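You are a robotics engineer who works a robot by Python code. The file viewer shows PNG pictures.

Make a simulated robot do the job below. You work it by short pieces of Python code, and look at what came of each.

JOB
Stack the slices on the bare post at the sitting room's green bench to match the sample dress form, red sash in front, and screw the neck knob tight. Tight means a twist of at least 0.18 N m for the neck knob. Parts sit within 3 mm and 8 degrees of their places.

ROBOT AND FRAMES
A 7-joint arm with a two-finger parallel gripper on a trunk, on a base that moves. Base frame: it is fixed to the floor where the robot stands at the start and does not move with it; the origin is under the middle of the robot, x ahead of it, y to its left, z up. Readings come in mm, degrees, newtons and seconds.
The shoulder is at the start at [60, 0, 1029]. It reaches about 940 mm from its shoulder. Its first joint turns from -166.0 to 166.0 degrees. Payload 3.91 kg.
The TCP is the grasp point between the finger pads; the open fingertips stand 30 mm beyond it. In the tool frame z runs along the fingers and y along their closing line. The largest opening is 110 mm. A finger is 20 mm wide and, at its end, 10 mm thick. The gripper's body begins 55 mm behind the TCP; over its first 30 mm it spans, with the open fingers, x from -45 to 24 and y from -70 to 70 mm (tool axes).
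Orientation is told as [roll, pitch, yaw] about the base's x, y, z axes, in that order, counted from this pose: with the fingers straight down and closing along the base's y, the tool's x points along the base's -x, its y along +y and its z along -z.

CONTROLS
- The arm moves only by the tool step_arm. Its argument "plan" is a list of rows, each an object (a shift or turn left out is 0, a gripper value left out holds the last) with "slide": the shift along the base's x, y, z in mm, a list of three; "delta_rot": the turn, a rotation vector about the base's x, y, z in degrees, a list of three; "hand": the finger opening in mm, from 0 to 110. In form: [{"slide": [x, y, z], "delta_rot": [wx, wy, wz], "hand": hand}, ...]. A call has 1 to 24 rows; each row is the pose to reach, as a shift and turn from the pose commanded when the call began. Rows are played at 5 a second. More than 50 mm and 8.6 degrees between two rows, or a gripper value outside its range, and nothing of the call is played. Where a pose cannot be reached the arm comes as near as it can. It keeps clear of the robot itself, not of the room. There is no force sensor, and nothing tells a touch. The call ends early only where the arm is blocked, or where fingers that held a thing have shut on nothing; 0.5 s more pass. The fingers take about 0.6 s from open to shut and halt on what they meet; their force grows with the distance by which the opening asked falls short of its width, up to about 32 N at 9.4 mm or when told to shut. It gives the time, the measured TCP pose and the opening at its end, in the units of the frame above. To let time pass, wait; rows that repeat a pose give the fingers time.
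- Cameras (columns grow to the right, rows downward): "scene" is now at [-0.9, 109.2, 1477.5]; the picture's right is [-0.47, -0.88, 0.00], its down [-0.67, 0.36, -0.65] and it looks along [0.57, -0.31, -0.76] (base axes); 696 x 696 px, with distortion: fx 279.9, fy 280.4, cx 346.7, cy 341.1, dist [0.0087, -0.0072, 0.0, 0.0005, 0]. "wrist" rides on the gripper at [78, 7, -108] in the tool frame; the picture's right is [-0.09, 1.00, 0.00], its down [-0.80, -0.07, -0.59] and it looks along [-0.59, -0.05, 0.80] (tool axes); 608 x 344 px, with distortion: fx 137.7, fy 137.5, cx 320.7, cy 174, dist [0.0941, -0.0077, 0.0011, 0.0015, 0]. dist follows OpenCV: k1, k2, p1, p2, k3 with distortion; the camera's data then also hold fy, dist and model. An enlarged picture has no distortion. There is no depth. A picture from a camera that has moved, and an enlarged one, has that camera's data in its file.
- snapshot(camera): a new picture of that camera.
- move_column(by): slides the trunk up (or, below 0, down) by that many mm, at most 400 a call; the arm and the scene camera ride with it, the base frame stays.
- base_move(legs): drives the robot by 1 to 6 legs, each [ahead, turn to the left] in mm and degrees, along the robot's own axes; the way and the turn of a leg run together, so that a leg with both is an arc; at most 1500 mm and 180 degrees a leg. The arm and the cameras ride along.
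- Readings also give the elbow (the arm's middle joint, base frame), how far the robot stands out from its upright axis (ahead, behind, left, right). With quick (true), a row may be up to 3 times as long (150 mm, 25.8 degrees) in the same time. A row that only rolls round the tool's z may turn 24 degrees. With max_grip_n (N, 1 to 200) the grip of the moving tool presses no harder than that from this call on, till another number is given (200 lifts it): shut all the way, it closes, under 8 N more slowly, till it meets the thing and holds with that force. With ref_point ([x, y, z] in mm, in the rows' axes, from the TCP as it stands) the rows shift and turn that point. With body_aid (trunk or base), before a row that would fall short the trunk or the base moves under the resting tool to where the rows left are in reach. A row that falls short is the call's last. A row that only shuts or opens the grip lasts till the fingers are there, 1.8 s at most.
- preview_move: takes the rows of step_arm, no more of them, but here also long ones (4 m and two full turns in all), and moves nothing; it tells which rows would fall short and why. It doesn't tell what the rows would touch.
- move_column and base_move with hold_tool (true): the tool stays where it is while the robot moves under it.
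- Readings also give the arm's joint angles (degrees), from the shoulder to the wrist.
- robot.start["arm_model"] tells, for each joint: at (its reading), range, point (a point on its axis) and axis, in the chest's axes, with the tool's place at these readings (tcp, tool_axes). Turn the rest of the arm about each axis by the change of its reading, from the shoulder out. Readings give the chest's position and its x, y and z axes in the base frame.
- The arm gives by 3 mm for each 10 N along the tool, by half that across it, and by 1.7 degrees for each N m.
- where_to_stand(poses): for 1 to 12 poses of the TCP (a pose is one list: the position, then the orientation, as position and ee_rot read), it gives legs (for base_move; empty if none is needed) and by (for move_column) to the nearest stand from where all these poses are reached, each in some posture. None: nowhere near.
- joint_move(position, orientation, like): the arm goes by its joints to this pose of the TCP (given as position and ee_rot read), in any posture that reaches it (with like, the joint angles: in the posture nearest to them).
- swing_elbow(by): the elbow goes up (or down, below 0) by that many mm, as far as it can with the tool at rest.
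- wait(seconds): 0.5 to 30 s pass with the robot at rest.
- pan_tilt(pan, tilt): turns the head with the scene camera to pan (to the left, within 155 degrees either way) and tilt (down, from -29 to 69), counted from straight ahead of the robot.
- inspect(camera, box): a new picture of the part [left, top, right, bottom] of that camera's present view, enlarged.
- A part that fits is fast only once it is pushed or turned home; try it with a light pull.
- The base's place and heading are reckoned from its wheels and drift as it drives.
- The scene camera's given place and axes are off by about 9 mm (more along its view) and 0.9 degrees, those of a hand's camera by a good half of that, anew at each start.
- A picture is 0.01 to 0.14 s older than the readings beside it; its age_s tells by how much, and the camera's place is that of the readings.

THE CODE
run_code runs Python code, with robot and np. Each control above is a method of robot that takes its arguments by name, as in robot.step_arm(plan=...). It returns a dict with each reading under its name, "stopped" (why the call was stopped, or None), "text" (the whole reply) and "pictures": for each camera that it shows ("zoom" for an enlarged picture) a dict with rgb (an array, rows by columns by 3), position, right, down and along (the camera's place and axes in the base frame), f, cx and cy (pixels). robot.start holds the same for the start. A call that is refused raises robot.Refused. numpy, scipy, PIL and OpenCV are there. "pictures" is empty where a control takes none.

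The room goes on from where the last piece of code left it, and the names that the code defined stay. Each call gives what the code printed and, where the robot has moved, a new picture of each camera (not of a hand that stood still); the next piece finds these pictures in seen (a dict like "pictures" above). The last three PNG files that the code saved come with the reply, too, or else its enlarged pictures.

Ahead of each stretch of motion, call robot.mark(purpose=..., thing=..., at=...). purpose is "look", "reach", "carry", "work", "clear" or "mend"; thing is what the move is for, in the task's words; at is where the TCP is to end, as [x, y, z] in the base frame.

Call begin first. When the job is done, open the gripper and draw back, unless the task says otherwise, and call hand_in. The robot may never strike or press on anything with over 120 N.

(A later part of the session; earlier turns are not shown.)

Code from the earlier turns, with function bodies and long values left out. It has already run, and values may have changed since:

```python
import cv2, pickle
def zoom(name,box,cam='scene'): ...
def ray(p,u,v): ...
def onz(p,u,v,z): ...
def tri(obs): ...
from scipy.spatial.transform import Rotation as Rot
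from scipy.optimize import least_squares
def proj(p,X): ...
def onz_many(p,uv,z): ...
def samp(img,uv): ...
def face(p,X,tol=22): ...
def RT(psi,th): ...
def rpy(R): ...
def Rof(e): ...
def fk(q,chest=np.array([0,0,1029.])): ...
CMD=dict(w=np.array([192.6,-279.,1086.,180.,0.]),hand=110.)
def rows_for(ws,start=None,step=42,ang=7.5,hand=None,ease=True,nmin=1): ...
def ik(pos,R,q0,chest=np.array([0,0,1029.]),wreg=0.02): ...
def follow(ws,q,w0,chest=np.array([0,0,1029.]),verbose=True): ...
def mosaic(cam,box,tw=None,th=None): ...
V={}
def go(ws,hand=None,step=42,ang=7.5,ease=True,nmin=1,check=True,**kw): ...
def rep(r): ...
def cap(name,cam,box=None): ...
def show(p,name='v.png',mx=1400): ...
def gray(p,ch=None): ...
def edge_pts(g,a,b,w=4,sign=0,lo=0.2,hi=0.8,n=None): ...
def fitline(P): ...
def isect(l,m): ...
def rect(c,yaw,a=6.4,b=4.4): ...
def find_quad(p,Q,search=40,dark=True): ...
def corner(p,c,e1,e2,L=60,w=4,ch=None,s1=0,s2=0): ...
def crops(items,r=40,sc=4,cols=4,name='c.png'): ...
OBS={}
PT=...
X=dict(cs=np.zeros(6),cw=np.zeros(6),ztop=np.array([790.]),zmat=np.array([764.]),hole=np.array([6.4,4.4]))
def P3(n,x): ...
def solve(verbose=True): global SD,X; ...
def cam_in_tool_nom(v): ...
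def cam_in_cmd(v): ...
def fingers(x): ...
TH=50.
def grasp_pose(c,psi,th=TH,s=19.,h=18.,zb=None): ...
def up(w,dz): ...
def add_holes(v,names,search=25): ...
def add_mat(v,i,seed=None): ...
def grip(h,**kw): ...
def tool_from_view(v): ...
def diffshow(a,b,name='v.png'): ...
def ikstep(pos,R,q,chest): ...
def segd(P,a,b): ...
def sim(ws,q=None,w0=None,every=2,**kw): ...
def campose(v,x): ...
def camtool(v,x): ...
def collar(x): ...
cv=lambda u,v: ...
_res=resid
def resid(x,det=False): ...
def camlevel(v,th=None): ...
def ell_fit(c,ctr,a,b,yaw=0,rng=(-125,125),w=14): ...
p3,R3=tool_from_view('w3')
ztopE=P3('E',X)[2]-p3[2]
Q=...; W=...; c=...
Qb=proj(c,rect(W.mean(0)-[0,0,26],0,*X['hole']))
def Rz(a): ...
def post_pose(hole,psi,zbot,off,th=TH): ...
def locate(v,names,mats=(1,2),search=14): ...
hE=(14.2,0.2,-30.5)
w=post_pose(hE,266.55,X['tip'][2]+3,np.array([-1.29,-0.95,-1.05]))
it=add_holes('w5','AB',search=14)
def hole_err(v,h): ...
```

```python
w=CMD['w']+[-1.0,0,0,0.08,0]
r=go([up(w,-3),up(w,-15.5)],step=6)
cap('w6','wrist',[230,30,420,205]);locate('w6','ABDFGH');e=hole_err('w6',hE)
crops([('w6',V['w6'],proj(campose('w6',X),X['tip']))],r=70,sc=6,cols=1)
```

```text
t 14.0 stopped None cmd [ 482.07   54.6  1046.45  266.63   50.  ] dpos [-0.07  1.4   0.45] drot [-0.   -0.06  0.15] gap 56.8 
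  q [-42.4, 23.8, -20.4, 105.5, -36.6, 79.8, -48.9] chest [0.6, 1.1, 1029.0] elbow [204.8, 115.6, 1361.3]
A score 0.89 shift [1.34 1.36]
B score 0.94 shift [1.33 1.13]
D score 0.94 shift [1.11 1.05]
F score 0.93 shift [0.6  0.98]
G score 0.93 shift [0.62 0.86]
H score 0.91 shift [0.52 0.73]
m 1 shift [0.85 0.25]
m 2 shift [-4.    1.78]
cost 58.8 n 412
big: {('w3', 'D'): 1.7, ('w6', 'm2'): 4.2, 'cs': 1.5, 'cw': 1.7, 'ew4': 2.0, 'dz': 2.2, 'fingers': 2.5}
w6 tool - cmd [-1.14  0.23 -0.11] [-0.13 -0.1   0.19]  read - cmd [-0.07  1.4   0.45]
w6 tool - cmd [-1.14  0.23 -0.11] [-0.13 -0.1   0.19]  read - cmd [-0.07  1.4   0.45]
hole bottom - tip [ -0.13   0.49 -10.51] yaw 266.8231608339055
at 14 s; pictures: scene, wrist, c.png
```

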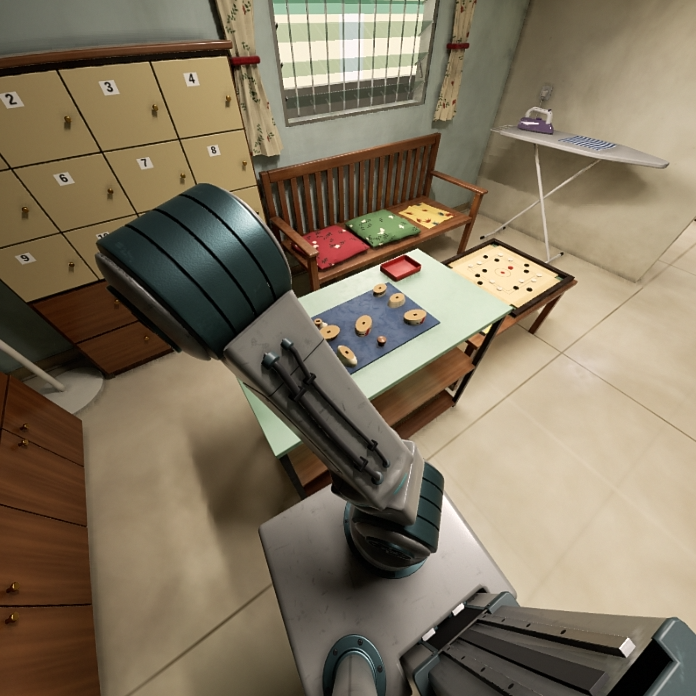

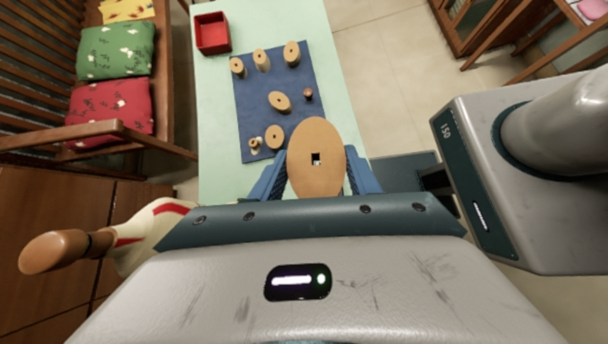

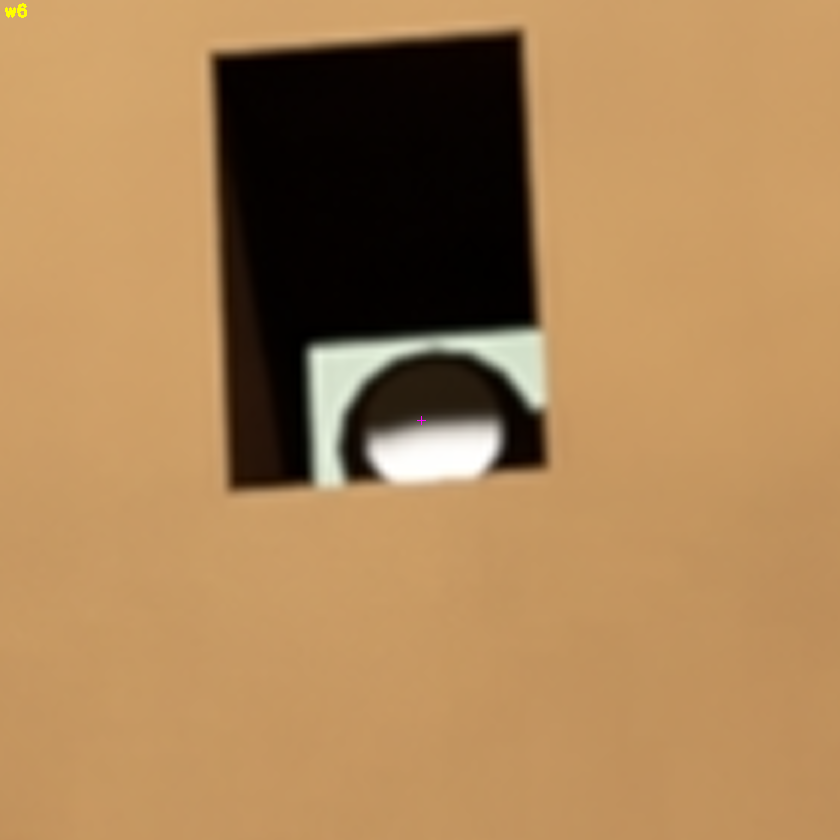

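```python
PT.pop(('w6','m2'),None)
PT['w6','tip']=proj(campose('w6',X),X['tip'])[0].round()+np.array([13,10])/6
solve(False);e=hole_err('w6',hE)
w=CMD['w']+[-0.15,-0.2,0,-0.15,0]
r=go([up(w,-34)],step=6)
def held(v,ztop,a,b):
    c=camlevel(v);g=ell_fit(c,np.array([14.3,0,ztop]),a,b);print('ellipse',g);return g
cap('w7','wrist',[230,15,420,205]);locate('w7','ABDFGH',mats=(1,));e=hole_err('w7',hE);held('w7',-4.96,45.8,28.5)
crops([('w7',V['w7'],proj(campose('w7',X),X['tip']))],r=105,sc=4,cols=1)
```

```text
cost 53.6 n 412
big: {('w3', 'D'): 1.8, 'cw': 1.7, 'ew4': 2.1, 'dz': 2.2, 'fingers': 2.5}
w6 tool - cmd [-1.1   0.11  0.04] [-0.12 -0.09  0.21]  read - cmd [-0.07  1.4   0.45]
hole bottom - tip [  0.14   0.36 -10.02] yaw 266.8368721731332
t 15.6 stopped None cmd [ 481.92   54.4  1012.45  266.48   50.  ] dpos [-0.92 -1.   -0.05] drot [-0.   -0.    0.22] gap 56.8 
  q [-42.0, 26.8, -19.9, 107.5, -36.4, 75.8, -46.1] chest [0.8, 1.2, 1029.0] elbow [219.4, 127.0, 1352.3]
A score 0.88 shift [-0.95  1.75]
B score 0.95 shift [-1.33  1.77]
D score 0.94 shift [-1.32  2.37]
F score 0.40 shift [-1.61  2.58]
G score 0.93 shift [-0.94  2.85]
H score 0.93 shift [-1.59  2.8 ]
m 1 shift [-1.25  2.38]
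cost 64.1 n 468
big: {('w3', 'D'): 1.9, ('w7', 'F'): 2.5, 'cw': 1.7, 'ew4': 2.1, 'dz': 2.3, 'fingers': 2.5}
w7 tool - cmd [-0.47 -0.04 -0.63] [-0.18 -0.06  0.31]  read - cmd [-0.92 -1.   -0.05]
w7 tool - cmd [-0.47 -0.04 -0.63] [-0.18 -0.06  0.31]  read - cmd [-0.92 -1.   -0.05]
hole bottom - tip [  0.53  -0.03 -44.58] yaw 266.79267135413176
ellipse (array([14.25,  0.2 , 45.63, 28.42, -0.14]), 0.055259935115947234)
at 16 s; pictures: scene, wrist, c.png
```

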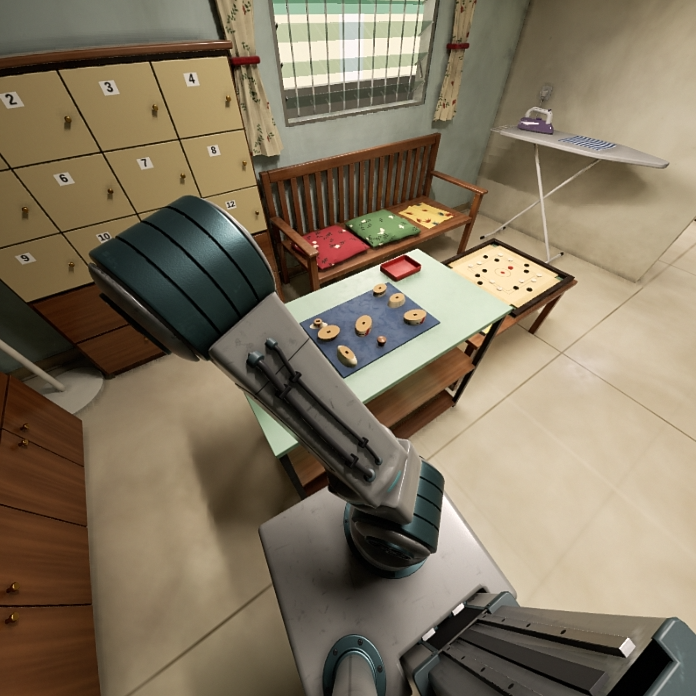

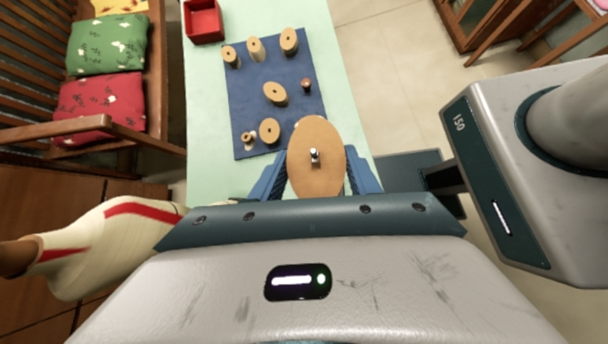

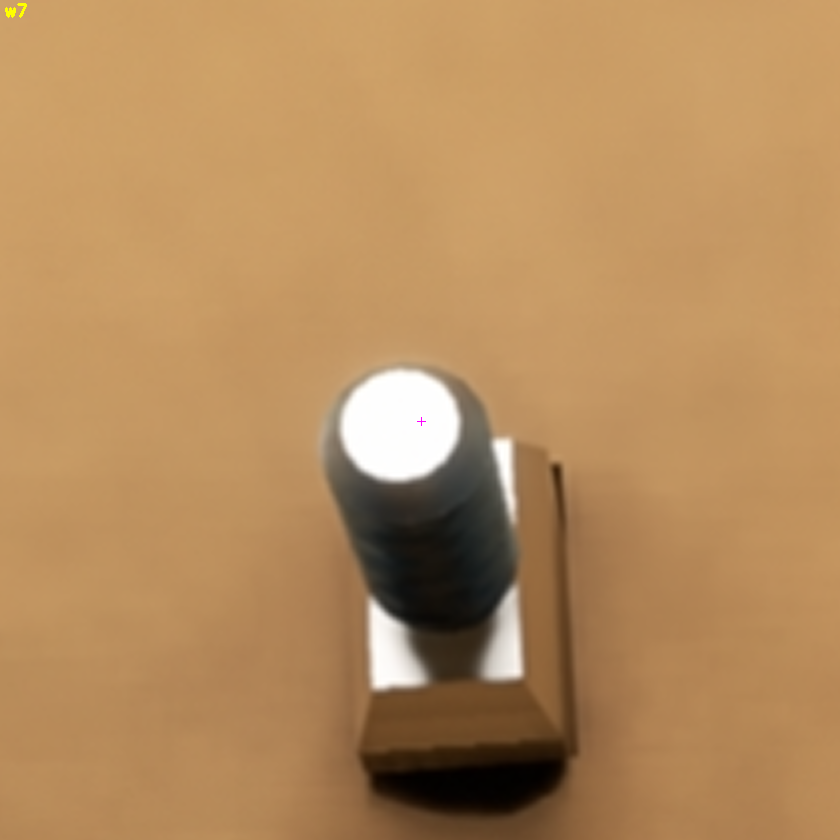

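```python
OBS.pop(('w7','F'),None)
PT['w7','tip']=proj(campose('w7',X),X['tip'])[0].round()+np.array([-20,5])/4
solve(False);e=hole_err('w7',hE);print(X['tip'],X['zcol'],X['zmat'])
dz=X['zcol'][0]-(X['tip'][2]+e[2]);print(dz)
r=go([up(CMD['w'],dz+14),up(CMD['w'],dz+0.3)],step=18)
cap('w8','wrist',[150,5,480,205]);held('w8',-4.96,45.8,28.5);show(V['w8'])
```

```text
cost 57.8 n 462
big: {('w3', 'D'): 1.9, 'cw': 1.7, 'ew4': 2.1, 'dz': 2.3, 'fingers': 2.5}
w7 tool - cmd [-0.99  0.   -0.49] [-0.16 -0.13  0.34]  read - cmd [-0.92 -1.   -0.05]
hole bottom - tip [ -0.13  -0.   -44.42] yaw 266.8213127999276
[ 480.55   40.13 1025.92] [815.39] [764.01]
-166.10946212940314
t 18.6 stopped None cmd [481.92  54.4  846.64 266.48  50.  ] dpos [0.68 0.3  0.86] drot [-0.   -0.06  0.2 ] gap 56.8 
  q [-40.7, 45.6, -18.5, 109.9, -35.6, 58.3, -34.4] chest [-0.5, -0.8, 1029.1] elbow [294.2, 185.8, 1269.8]
ellipse (array([14.16,  0.19, 45.75, 28.42, -0.15]), 0.04794888556753396)
v.png scale 0.7518796992481203 (1118, 1862, 3)
at 19 s; pictures: scene, wrist, v.png
```

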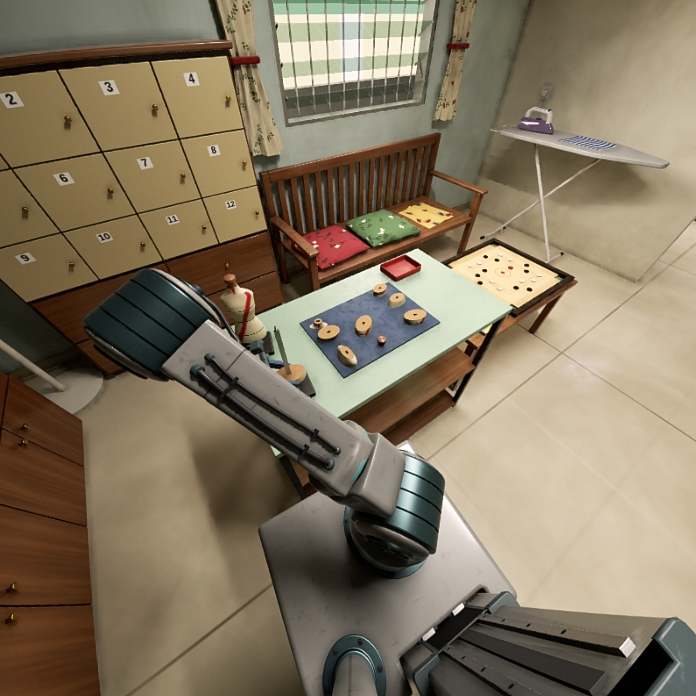

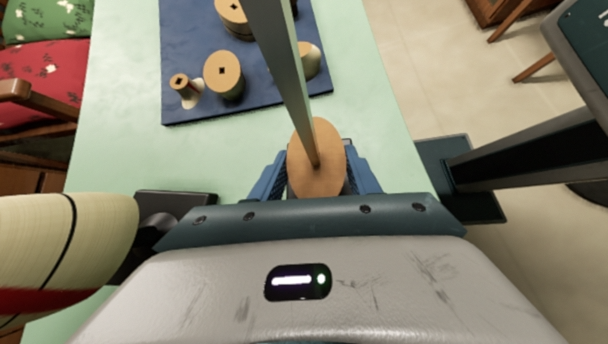

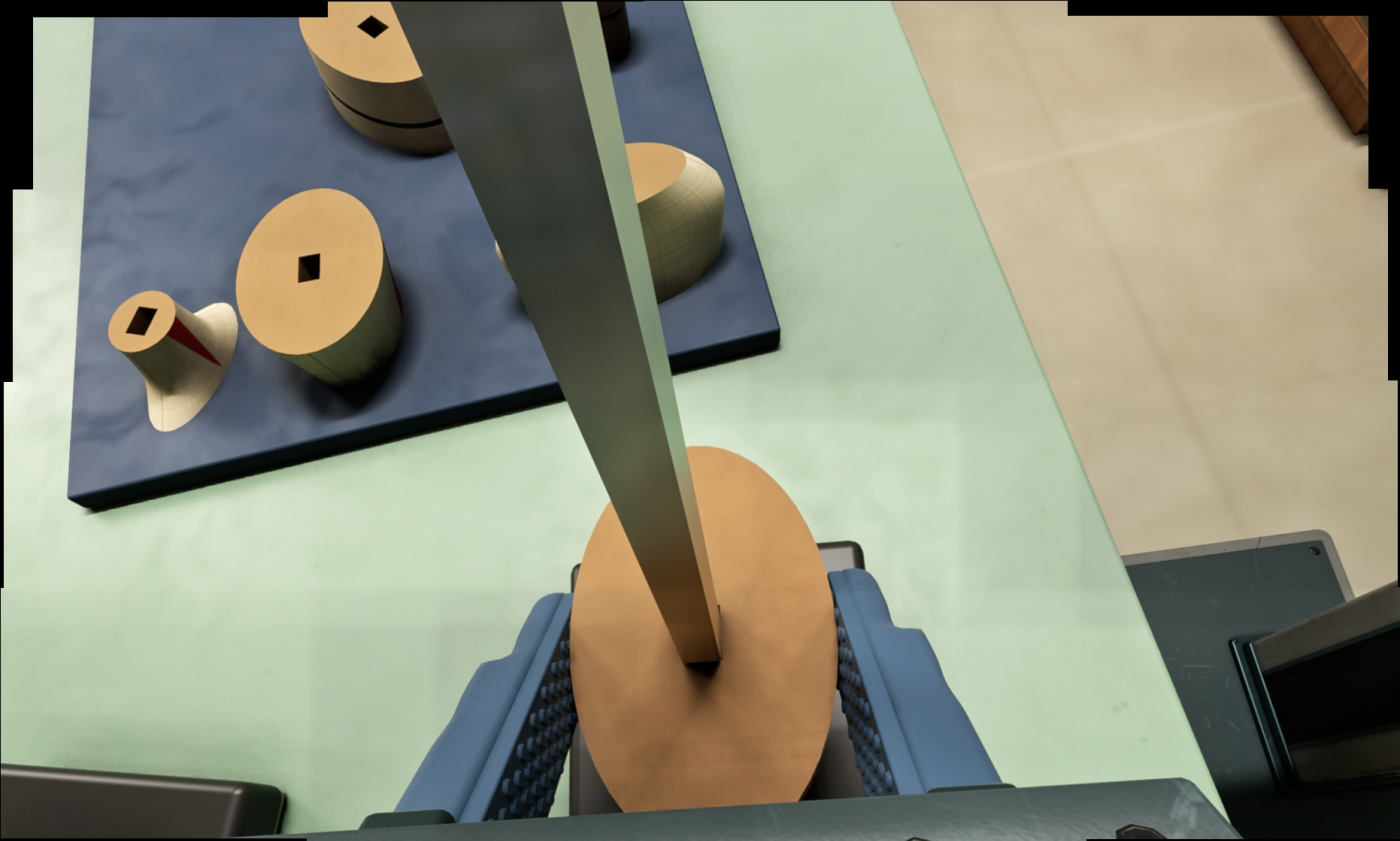

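```python
locate('w8','ABD',mats=());e=hole_err('w8',hE);print('bottom z',X['tip'][2]+e[2])
robot.mark(purpose='clear',thing='bottom slice',at=[482,58,1065])
r=grip(80)
cap('w9','wrist',[265,105,366,205]);g9=held('w9',-4.96,45.8,28.5)
cl=camlevel('w9');print(cl['position'])
def fit_z(v,a,b,z0=-5,rng=(-125,125)):
    c=camlevel(v);z=z0
    for i in range(3):
        x,m=ell_fit(c,np.array([14.3,0,z]),a,b,rng=rng);z=c['position'][2]-(c['position'][2]-z)*b/x[3]
    print('top z rel TCP',round(z,2),x,m);return z
fit_z('w9',45.8,28.46)
gD=grasp_pose(X['D'],X['D'][3]+180);print(gD)
w0=CMD['w']
ws=[w0+[0,4,110,0,0],[484,50,1068,268,50],[520,-90,1075,285,50],[572,-235,985,306,50],up(gD,50)]
sim(ws,every=1)
```

```text
A score 0.88 shift [-11.89  -0.19]
B score 0.98 shift [-10.73  -0.71]
D score 0.90 shift [-9.42 -2.05]
cost 61.8 n 492
big: {('w3', 'D'): 1.9, 'cw': 1.7, 'ew4': 2.1, 'ew6': 1.6, 'ew8': 1.8, 'dz': 2.3, 'fingers': 2.7}
w8 tool - cmd [-0.33 -0.13 -0.23] [-0.03 -0.09  0.32]  read - cmd [0.68 0.3  0.86]
w8 tool - cmd [-0.33 -0.13 -0.23] [-0.03 -0.09  0.32]  read - cmd [0.68 0.3  0.86]
hole bottom - tip [   0.18   -0.19 -210.34] yaw 266.80469328524015
bottom z 815.9167227714827
t 20.0 stopped None cmd [481.92  54.4  846.64 266.48  50.  ] dpos [ 0.38 -0.2   0.66] drot [-0.   -0.06 -0.  ] gap 79.4 
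  q [-40.6, 45.7, -18.5, 109.8, -35.4, 58.4, -34.3] chest [-0.5, -1.0, 1029.1] elbow [291.2, 187.2, 1267.0]
ellipse (array([13.31,  0.37, 45.89, 28.42, -0.2 ]), 0.0350622738952401)
[-32.08 -10.07 118.82]
top z rel TCP -5.12 [13.37  0.39 45.94 28.46 -0.2 ] 0.03524042871870115
[ 584.51 -259.13  794.3   310.81   50.  ]
rows 18
[482.  56. 867. 266.  50.] q [-41.  43. -19. 110. -35.  61. -36.] elb [ 284.  178. 1281.] fore/hand post [170, 17] samp [233, 203]
[482.  58. 908. 266.  50.] q [-41.  38. -19. 110. -35.  65. -38.] elb [ 266.  164. 1305.] fore/hand post [174, 19] samp [234, 203]
[482.  58. 949. 266.  50.] q [-42.  34. -19. 109. -35.  69. -41.] elb [ 247.  150. 1326.] fore/hand post [183, 19] samp [235, 203]
[482.  58. 990. 267.  50.] q [-42.  29. -20. 108. -36.  74. -44.] elb [ 229.  135. 1343.] fore/hand post [198, 19] samp [243, 203]
[ 483.   56. 1031.  267.   50.] q [-42.  25. -20. 106. -36.  78. -48.] elb [ 212.  121. 1357.] fore/hand post [218, 16] samp [257, 203]
[ 485.   47. 1069.  268.   50.] q [-42.  22. -21. 105. -38.  81. -52.] elb [ 196.  105. 1370.] fore/hand post [237, 40] samp [273, 206]
[ 494.    8. 1073.  273.   50.] q [-40.  19. -22. 108. -43.  75. -56.] elb [ 189.   88. 1377.] fore/hand post [214, 54] samp [263, 206]
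[ 504.  -32. 1074.  278.   50.] q [-37.  17. -24. 111. -47.  68. -60.] elb [ 183.   72. 1383.] fore/hand post [195, 82] samp [257, 211]
[ 515.  -72. 1075.  283.   50.] q [-33.  15. -26. 114. -52.  61. -64.] elb [ 179.   58. 1387.] fore/hand post [181, 108] samp [257, 223]
[ 527. -111. 1073.  288.   50.] q [-29.  14. -27. 115. -56.  53. -69.] elb [ 179.   46. 1389.] fore/hand post [174, 133] samp [261, 237]
[ 539. -148. 1060.  293.   50.] q [-25.  15. -29. 117. -60.  43. -71.] elb [ 187.   39. 1387.] fore/hand post [167, 149] samp [266, 252]
[ 551. -182. 1041.  298.   50.] q [-21.  18. -32. 117. -66.  33. -71.] elb [ 204.   34. 1381.] fore/hand post [164, 160] samp [273, 266]
[ 563. -212. 1016.  302.   50.] q [-18.  22. -34. 118. -74.  23. -68.] elb [ 229.   33. 1370.] fore/hand post [167, 167] samp [283, 280]
[ 572. -235.  984.  306.   50.] q [-19.  28. -40. 118. -90.  13. -53.] elb [ 263.   42. 1349.] fore/hand post [170, 170] samp [292, 291]
[ 578. -247.  946.  308.   50.] q [ -13.   33.  -37.  118. -121.   13.  -22.] elb [ 292.   31. 1331.] fore/hand post [165, 170] samp [296, 296]
[ 582. -255.  906.  310.   50.] q [  -2.   36.  -24.  118. -132.   19.  -14.] elb [ 310.   -7. 1317.] fore/hand post [163, 173] samp [302, 302]
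[ 584. -259.  865.  311.   50.] q [   4.   40.  -18.  117. -139.   24.   -8.] elb [ 332.  -29. 1295.] fore/hand post [160, 178] samp [306, 306]
[ 585. -259.  844.  311.   50.] q [   5.   43.  -16.  117. -141.   26.   -6.] elb [ 343.  -37. 1283.] fore/hand post [158, 179] samp [306, 306]
at 20 s; pictures: scene, wrist, 222_zoom.png, 223_zoom.png
```

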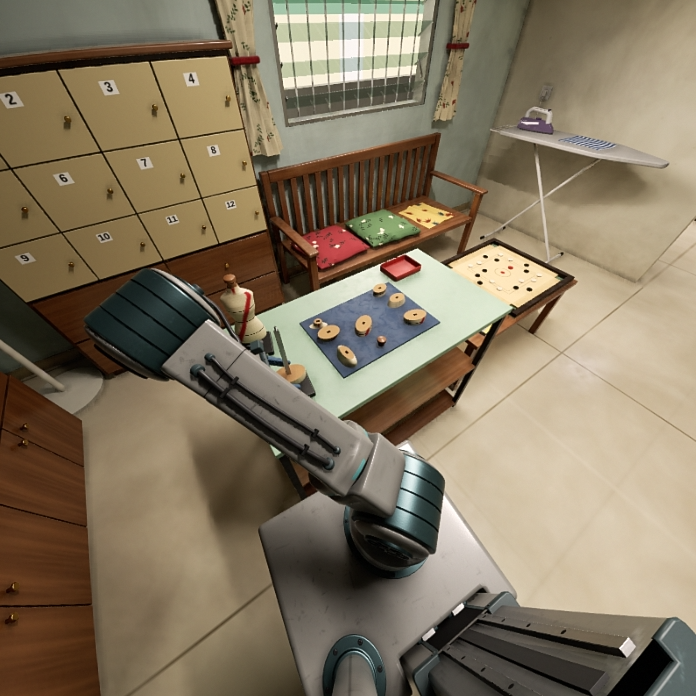

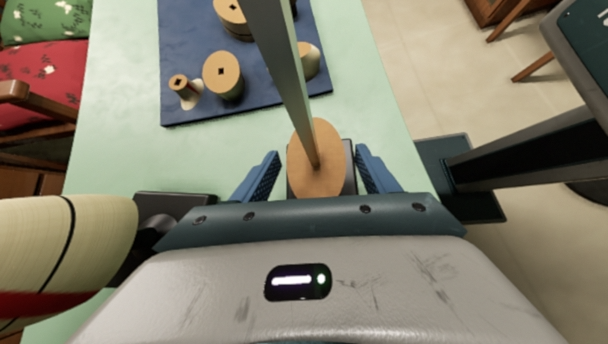

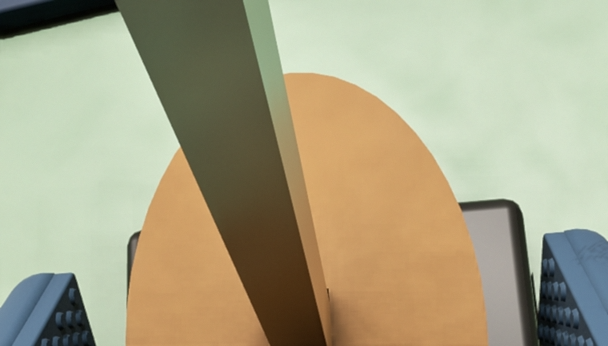

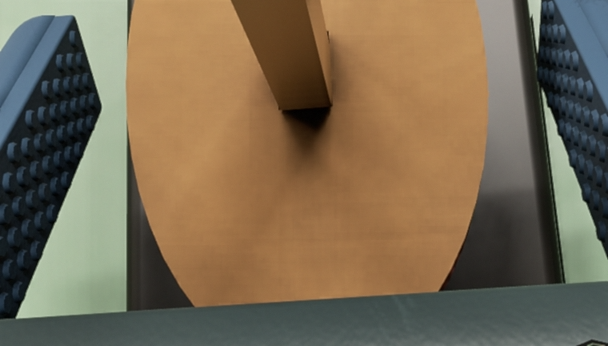

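```python
STACK=815.8+24.9
ws=[w0+[0,4,110,0,0],[484,50,1068,268,50],[510,-90,1075,277,50],[556,-235,985,291,50],up(gD,50)]
q=sim(ws,every=1)
q=sim([gD],q=q,w0=ws[-1])
```

```text
rows 18
[482.  56. 867. 266.  50.] q [-41.  43. -19. 110. -35.  61. -36.] elb [ 284.  178. 1281.] fore/hand post [170, 17] samp [233, 203]
[482.  58. 908. 266.  50.] q [-41.  38. -19. 110. -35.  65. -38.] elb [ 266.  164. 1305.] fore/hand post [174, 19] samp [234, 203]
[482.  58. 949. 266.  50.] q [-42.  34. -19. 109. -35.  69. -41.] elb [ 247.  150. 1326.] fore/hand post [183, 19] samp [235, 203]
[482.  58. 990. 267.  50.] q [-42.  29. -20. 108. -36.  74. -44.] elb [ 229.  135. 1343.] fore/hand post [198, 19] samp [243, 203]
[ 483.   56. 1030.  267.   50.] q [-42.  25. -20. 106. -36.  78. -48.] elb [ 212.  121. 1357.] fore/hand post [218, 16] samp [257, 203]
[ 484.   48. 1069.  268.   50.] q [-42.  22. -21. 105. -38.  81. -52.] elb [ 197.  106. 1369.] fore/hand post [237, 39] samp [273, 206]
[ 491.    8. 1073.  271.   50.] q [-40.  19. -22. 108. -42.  76. -55.] elb [ 191.   89. 1376.] fore/hand post [215, 53] samp [260, 207]
[ 498.  -33. 1074.  273.   50.] q [-36.  18. -24. 110. -45.  71. -59.] elb [ 188.   75. 1381.] fore/hand post [195, 81] samp [251, 213]
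[ 506.  -73. 1075.  276.   50.] q [-33.  17. -26. 112. -48.  66. -62.] elb [ 187.   62. 1384.] fore/hand post [182, 108] samp [249, 223]
[ 515. -112. 1072.  279.   50.] q [-29.  16. -28. 113. -51.  59. -66.] elb [ 189.   52. 1384.] fore/hand post [174, 132] samp [250, 235]
[ 525. -150. 1059.  281.   50.] q [-26.  18. -29. 114. -54.  52. -68.] elb [ 201.   46. 1381.] fore/hand post [165, 147] samp [250, 244]
[ 535. -184. 1040.  284.   50.] q [-22.  21. -31. 114. -57.  44. -68.] elb [ 219.   42. 1374.] fore/hand post [159, 155] samp [253, 252]
[ 546. -214. 1014.  287.   50.] q [-19.  24. -32. 114. -61.  36. -67.] elb [ 242.   39. 1363.] fore/hand post [156, 156] samp [258, 258]
[ 557. -236.  982.  291.   50.] q [-17.  29. -35. 115. -68.  27. -63.] elb [ 269.   39. 1346.] fore/hand post [154, 154] samp [265, 265]
[ 567. -248.  944.  297.   50.] q [-19.  36. -41. 116. -82.  16. -49.] elb [ 301.   56. 1320.] fore/hand post [147, 154] samp [274, 274]
[ 575. -255.  905.  302.   50.] q [  -8.   38.  -30.  117. -113.   18.  -24.] elb [ 318.   17. 1310.] fore/hand post [148, 161] samp [287, 287]
[ 582. -259.  865.  308.   50.] q [   0.   41.  -21.  117. -134.   23.   -9.] elb [ 336.  -16. 1292.] fore/hand post [153, 174] samp [300, 300]
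[ 585. -259.  844.  311.   50.] q [   4.   43.  -17.  117. -141.   26.   -5.] elb [ 344.  -34. 1282.] fore/hand post [157, 179] samp [306, 306]
rows 3
[ 585. -259.  832.  311.   50.] q [   5.   45.  -16.  116. -142.   27.   -4.] elb [ 350.  -38. 1274.] fore/hand post [155, 179] samp [306, 306]
[ 585. -259.  794.  311.   50.] q [   7.   50.  -13.  115. -144.   31.   -1.] elb [ 370.  -48. 1247.] fore/hand post [151, 179] samp [306, 306]
at 20 s; pictures: none, as the robot has not moved
```

```python
robot.mark(purpose='reach',thing='hip slice',at=gD[:3].tolist())
r=go(ws)
cap('w10','wrist',[170,10,470,205]);show(V['w10']);locate('w10','DFG',mats=(2,),search=25);print(X['D'],X['ztop'],X['zmat'])
```

```text
t 24.1 stopped None cmd [ 584.51 -259.13  844.3   310.81   50.  ] dpos [-0.11  0.33  0.2 ] drot [-0.15 -0.13 -0.11] gap 79.4 
  q [4.0, 43.2, -17.3, 116.8, -141.9, 26.0, -4.4] chest [-0.2, -0.7, 1029.6] elbow [342.2, -30.9, 1281.2]
v.png scale 0.8191925102399064 (1094, 1709, 3)
D score 0.98 shift [-6.28 -6.64]
F score 0.97 shift [-13.    -4.36]
G score 0.97 shift [-12.69  -7.73]
m 2 shift [-13.46  -4.6 ]
cost 71.2 n 524
big: {('w3', 'D'): 1.8, 'cw': 1.6, 'ew4': 2.1, 'ew6': 1.6, 'ew8': 1.8, 'ew10': 3.9, 'dz': 2.3, 'fingers': 2.7}
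w10 tool - cmd [-0.63 -0.9  -0.07] [-0.05 -0.2  -0.36]  read - cmd [-0.11  0.33  0.2 ]
[ 594.32 -269.99   -0.61  130.86] [789.71] [764.55]
at 24 s; pictures: scene, wrist, v.png
```

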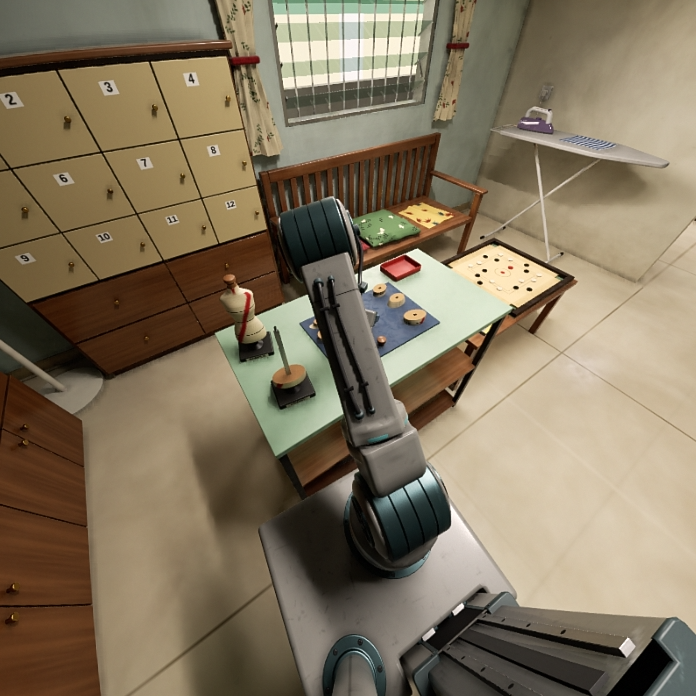

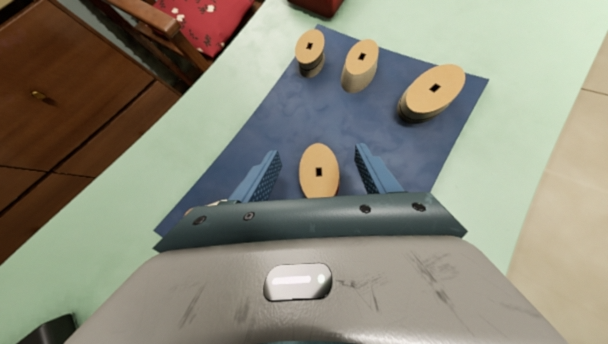

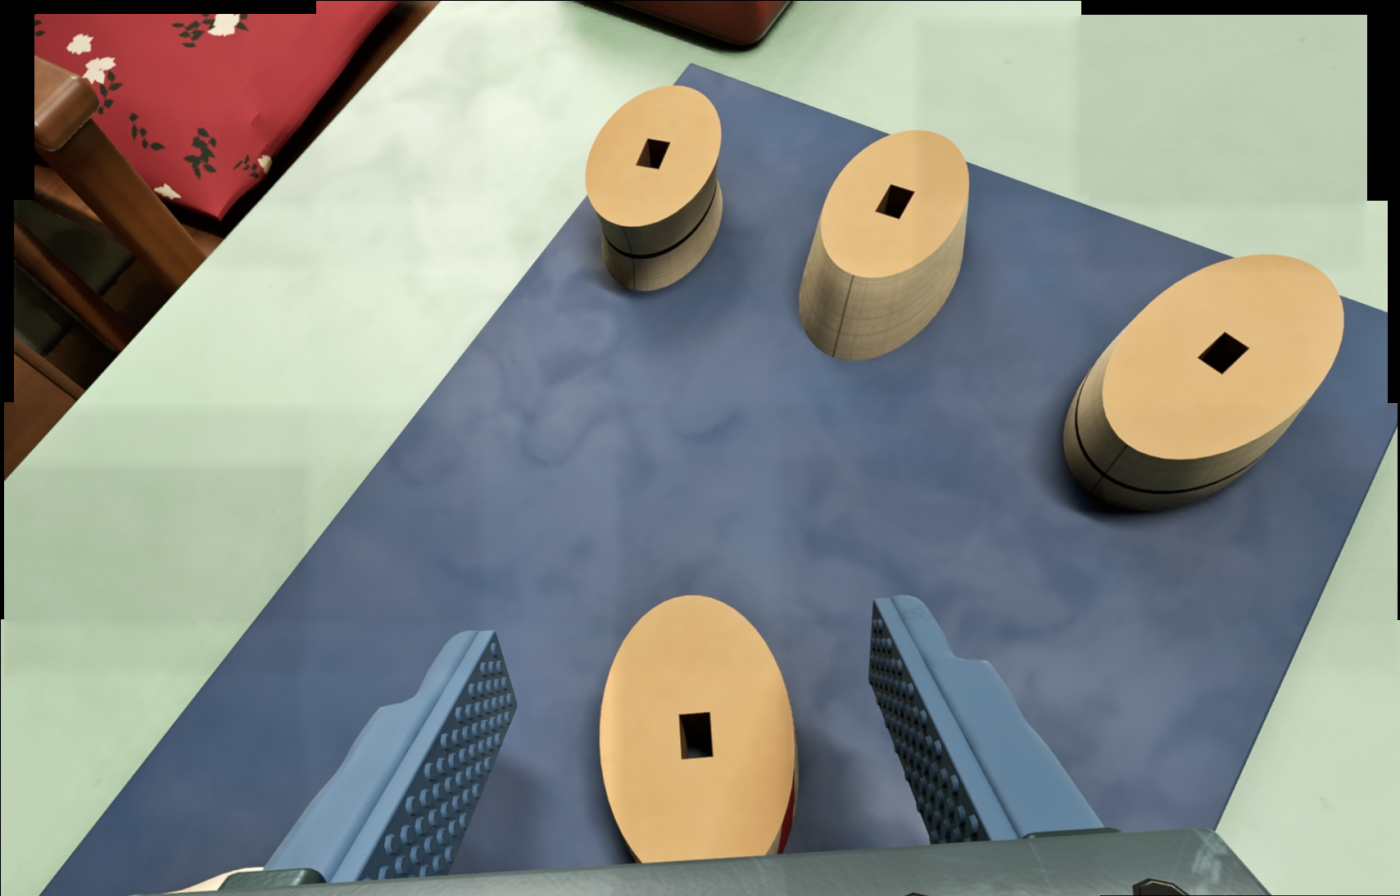

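```python
gD=grasp_pose(X['D'],311.0,h=19);gD[:2]+=[0.4,0.5];print(gD)
r=go([gD],step=25)
r=grip(0,max_grip_n=14)
def inhand(v,n,a,b,rng=(-125,125),ztop=None):
    if ztop is None:
        p,R=tool_from_view(v);ztop=P3(n,X)[2]-p[2]
    c=camlevel(v);Q,sc=find_quad(V[v],proj(c,rect([14.5,0,ztop],0,*X['hole'])),search=25);W=onz_many(c,Q,ztop)
    e=ell_fit(c,W.mean(0),a,b,rng=rng)
    print(v,'hole',round(sc,2),W.mean(0),W[:,:2].ravel(),'ellipse',e);return ztop,e[0]
cap('w11','wrist',[250,0,440,205]);show(V['w11'],mx=900);
zD,eD=inhand('w11','D',41,26)
```

```text
[ 585.17 -258.5   795.77  311.     50.  ]
t 25.2 stopped None cmd [ 585.17 -258.5   795.77  311.     50.  ] dpos [ 0.43  0.4  -0.77] drot [ 0.04 -0.05 -0.12] gap 79.4 
  q [7.1, 49.5, -13.5, 115.1, -144.7, 30.9, -1.0] chest [-0.4, -1.1, 1029.6] elbow [369.5, -46.0, 1246.6]
t 26.9 stopped None cmd [ 585.17 -258.5   795.77  311.     50.  ] dpos [ 0.63  0.5  -0.97] drot [ 0.  -0.  -0.1] gap 55.2 
  q [7.1, 49.5, -13.5, 115.0, -144.6, 30.9, -1.1] chest [-0.4, -1.2, 1029.6] elbow [372.8, -46.2, 1247.7]
v.png scale 0.7936507936507936 (1134, 1106, 3)
w11 tool - cmd [ 0.23 -0.42 -0.14] [ 0.   -0.16  0.08]  read - cmd [ 0.63  0.5  -0.97]
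w11 hole 0.99 [14.08  0.15 -6.53] [20.32  4.34  7.85  4.4   7.87 -4.04 20.27 -4.09] ellipse (array([14.05,  0.17, 41.12, 26.14, -0.15]), 0.02119156107112532)
at 27 s; pictures: scene, wrist, v.png
```

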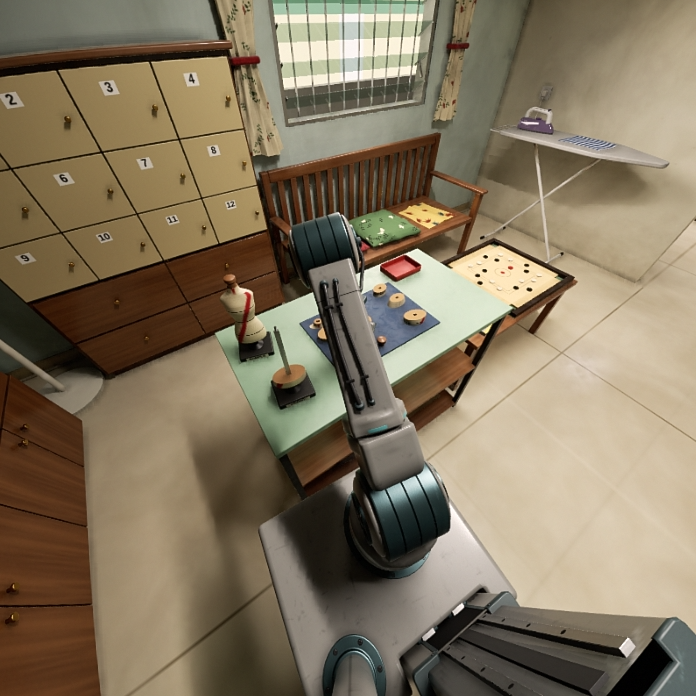

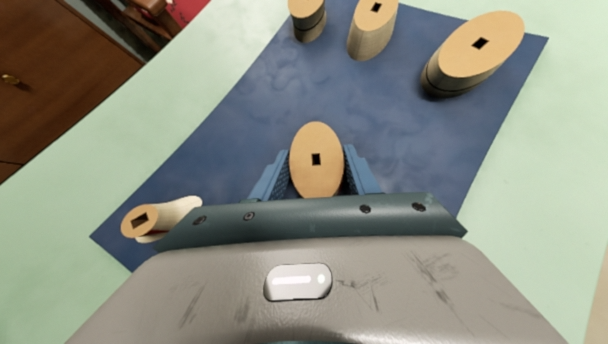

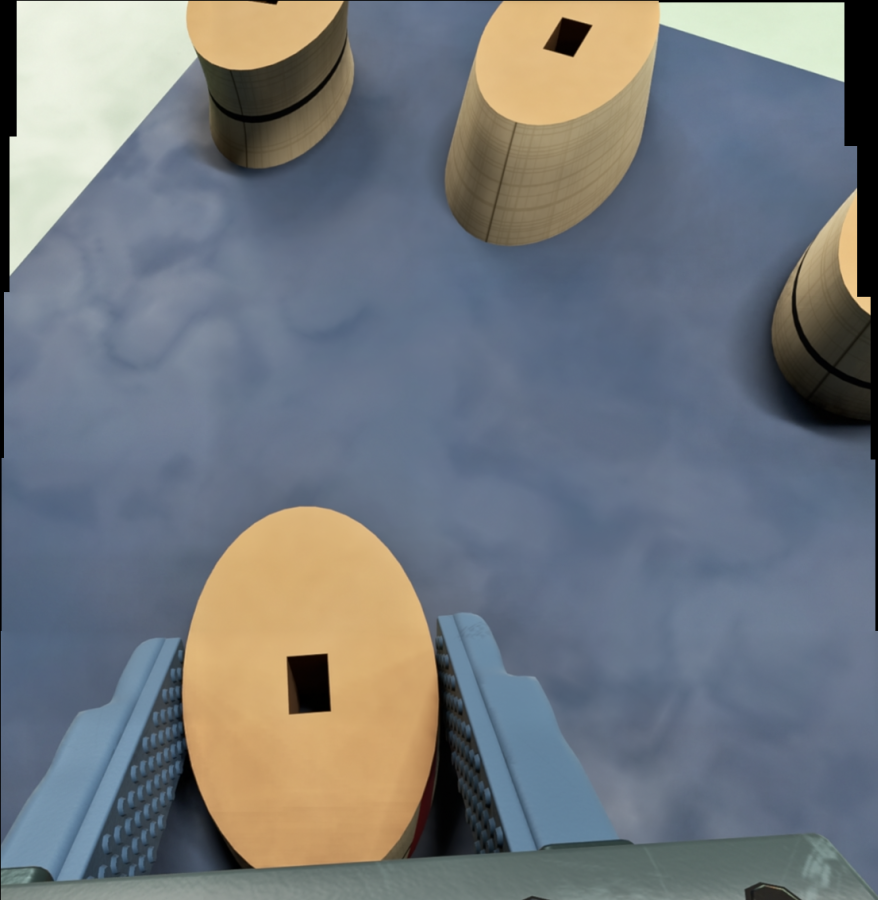

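```python
hD=(14.08,0.16,zD-24.7)
OFFL=np.r_[X['tip'][:2]-(np.array([481.92,54.4])+(Rz(266.48)@np.array(hE))[:2]),-0.4];print(OFFL)
wh=post_pose(hD,266.45,X['tip'][2]+4,OFFL);print(wh)
ws=[up(CMD['w'],50),[556,-228,985,289,50],[503,-55,1080,273,50],wh+[1,-12,17,0.3,0],wh]
robot.mark(purpose='carry',thing='hip slice',at=[wh[0],wh[1],STACK-hD[2]])
r=go(ws)
cap('w12','wrist',[225,30,420,205]);locate('w12','ABFGH',mats=(1,2));e=hole_err('w12',hD)
def hole_view(v,h,ztop,depth=23.3):
    c=camlevel(v);Q=proj(c,rect([h[0],h[1],ztop],0,*X['hole']));Qb=proj(c,rect([h[0],h[1],ztop-depth],0,*X['hole']))
    pts=np.vstack([Q,Qb[[0,3]],proj(campose(v,X),X['tip'])]);print('crop centre',pts.mean(0).round());crops([(v,V[v],pts)],r=60,sc=6,cols=1)
    return pts.mean(0).round()
held('w12',zD,41.1,26.1);hole_view('w12',hD,zD)
```

```text
[-0.3   0.28 -0.4 ]
[ 481.96   54.28 1062.15  266.45   50.  ]
t 30.6 stopped None cmd [ 481.96   54.28 1062.15  266.45   50.  ] dpos [ 0.24 -0.78  0.05] drot [-0.   -0.   -0.35] gap 55.2 
  q [-45.8, 23.3, -25.0, 104.2, -35.2, 80.9, -51.4] chest [-0.5, -1.0, 1029.2] elbow [198.3, 121.2, 1362.8]
A score 0.88 shift [-0.9   0.43]
B score 0.95 shift [-0.68  0.08]
F score 0.93 shift [-1.24  0.32]
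G score 0.93 shift [-1.14  0.14]
H score 0.92 shift [-1.23 -0.29]
m 1 shift [-0.81 -0.49]
m 2 shift [0.39 0.14]
cost 76.8 n 574
big: {('w3', 'D'): 1.9, 'cw': 1.6, 'ew4': 2.1, 'ew6': 1.7, 'ew8': 1.8, 'ew10': 3.9, 'dz': 2.3, 'fingers': 2.7}
w12 tool - cmd [ 0.34 -0.68  0.1 ] [-0.07 -0.08 -0.03]  read - cmd [ 0.24 -0.78  0.05]
w12 tool - cmd [ 0.34 -0.68  0.1 ] [-0.07 -0.08 -0.03]  read - cmd [ 0.24 -0.78  0.05]
hole bottom - tip [ 0.62 -0.98  4.52] yaw 266.4174863865318
ellipse (array([14.25,  0.17, 41.08, 26.1 , -0.02]), 0.028797507110869106)
crop centre [537. 739.]
at 31 s; pictures: scene, wrist, c.png
```

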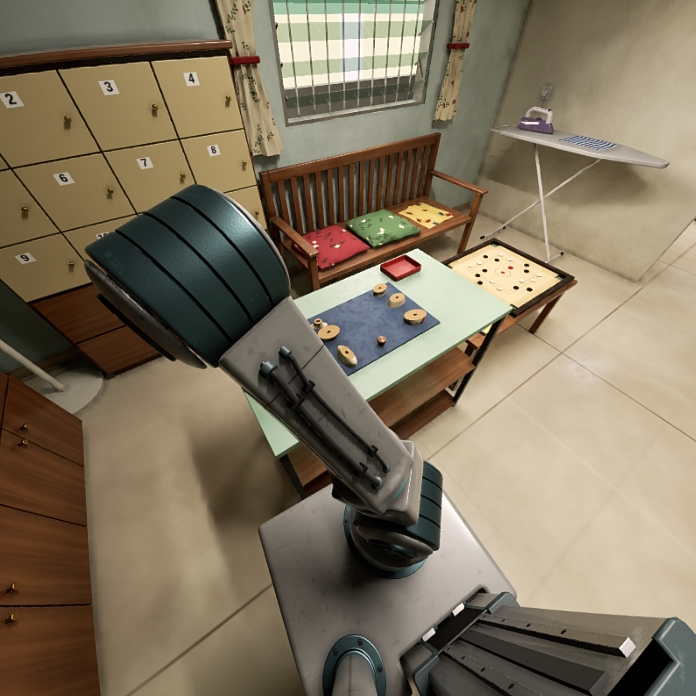

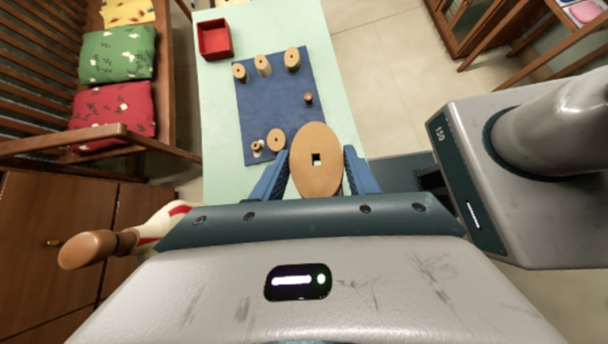

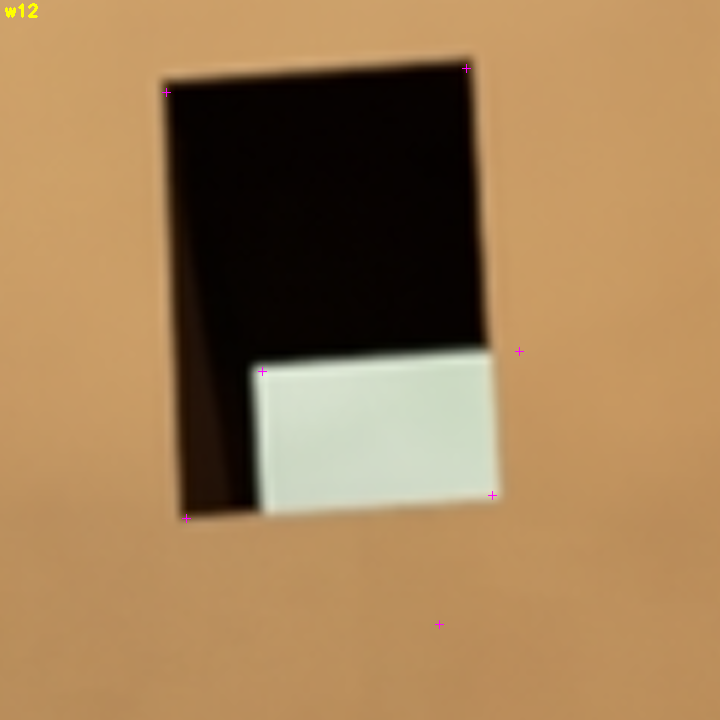

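```python
r=go([CMD['w']+[-0.2,0.4,-16,0,0]],step=6)
cap('w13','wrist',[225,25,420,205]);locate('w13','ABFGH',mats=(1,));e=hole_err('w13',hD)
def stud_view(v,h,ins):
    c=camlevel(v);q=proj(c,[h[0],h[1],h[2]+ins]);crops([(v+' x=hole axis',V[v],q)],r=70,sc=6,cols=1);return q[0]
q=stud_view('w13',(14.25,0.17,hD[2]),-e[2])
```

```text
t 31.6 stopped None cmd [ 481.76   54.68 1046.15  266.45   50.  ] dpos [0.94 0.72 0.15] drot [-0.   -0.   -0.35] gap 55.2 
  q [-45.6, 24.6, -24.7, 105.3, -35.0, 79.0, -50.0] chest [-0.4, -1.0, 1029.2] elbow [204.4, 122.3, 1360.8]
A score 0.90 shift [0.76 2.31]
B score 0.94 shift [0.48 2.43]
F score 0.93 shift [1.35 2.78]
G score 0.94 shift [1.13 2.95]
H score 0.92 shift [0.55 3.  ]
m 1 shift [0.9  2.67]
cost 82.0 n 622
big: {('w3', 'D'): 2.0, 'cw': 1.6, 'ew4': 2.2, 'ew6': 1.8, 'ew8': 1.7, 'ew10': 3.9, 'dz': 2.3, 'fingers': 2.7}
w13 tool - cmd [ 0.15  0.4  -0.76] [-0.12 -0.2  -0.05]  read - cmd [0.94 0.72 0.15]
w13 tool - cmd [ 0.15  0.4  -0.76] [-0.12 -0.2  -0.05]  read - cmd [0.94 0.72 0.15]
hole bottom - tip [  0.26   0.38 -12.26] yaw 266.4032561044001
at 32 s; pictures: scene, wrist, c.png
```

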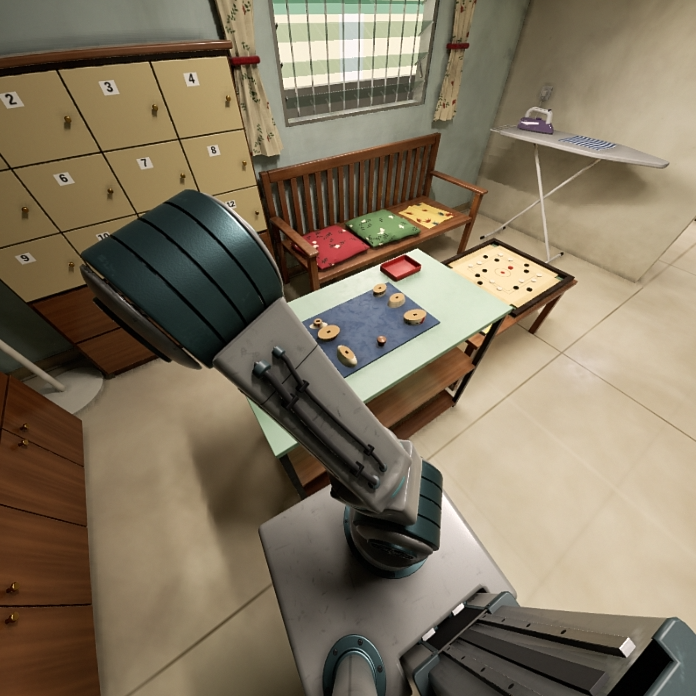

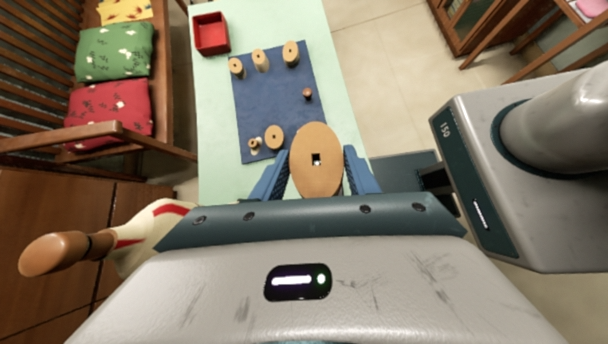

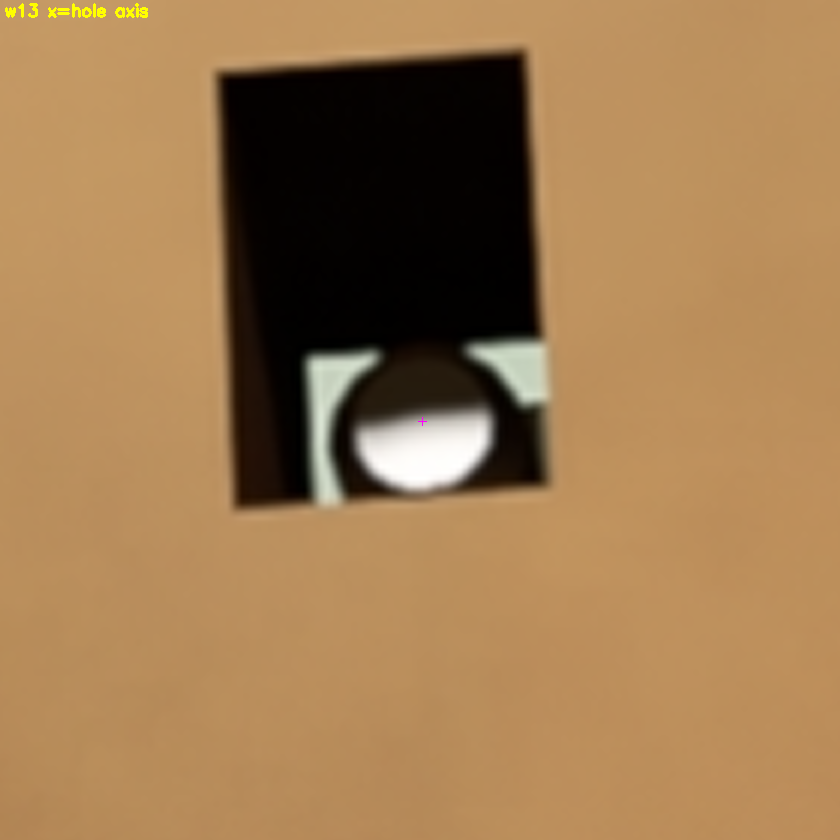

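```python
def slide(z,dxy=(0,0),slow=18,vmax=18):
    D=CMD['w'][2]-z;d=0;rows=[]
    while d<D-1e-6:
        v=6 if d<slow else vmax
        v=min(v,max(4,(D-d)*0.6));d=min(D,d+v)
        rows.append(dict(slide=[float(dxy[0]),float(dxy[1]),float(-d)]))
    assert len(rows)<=24
    t=robot.preview_move(plan=rows)['text'];assert t.startswith('every row'),t
    r=robot.step_arm(plan=rows);CMD['w']=CMD['w']+[dxy[0],dxy[1],-D,0,0];return rep(r)
r=slide(STACK-hD[2]+0.4,(0,-0.15))
cap('w14','wrist',[262,105,370,205]);fit_z('w14',41.1,26.12,zD);show(V['w14'])
```

```text
t 34.8 stopped None cmd [481.76  54.53 872.33 266.45  50.  ] dpos [ 0.94 -0.33 -1.23] drot [-0.   -0.   -0.35] gap 55.2 
  q [-43.4, 43.2, -22.1, 110.0, -33.1, 59.8, -37.9] chest [-0.4, -1.0, 1028.8] elbow [276.3, 186.5, 1279.7]
top z rel TCP -6.68 [14.21  0.18 41.16 26.12 -0.12] 0.04586114844101914
v.png scale 1 (593, 639, 3)
at 35 s; pictures: scene, wrist, v.png
```

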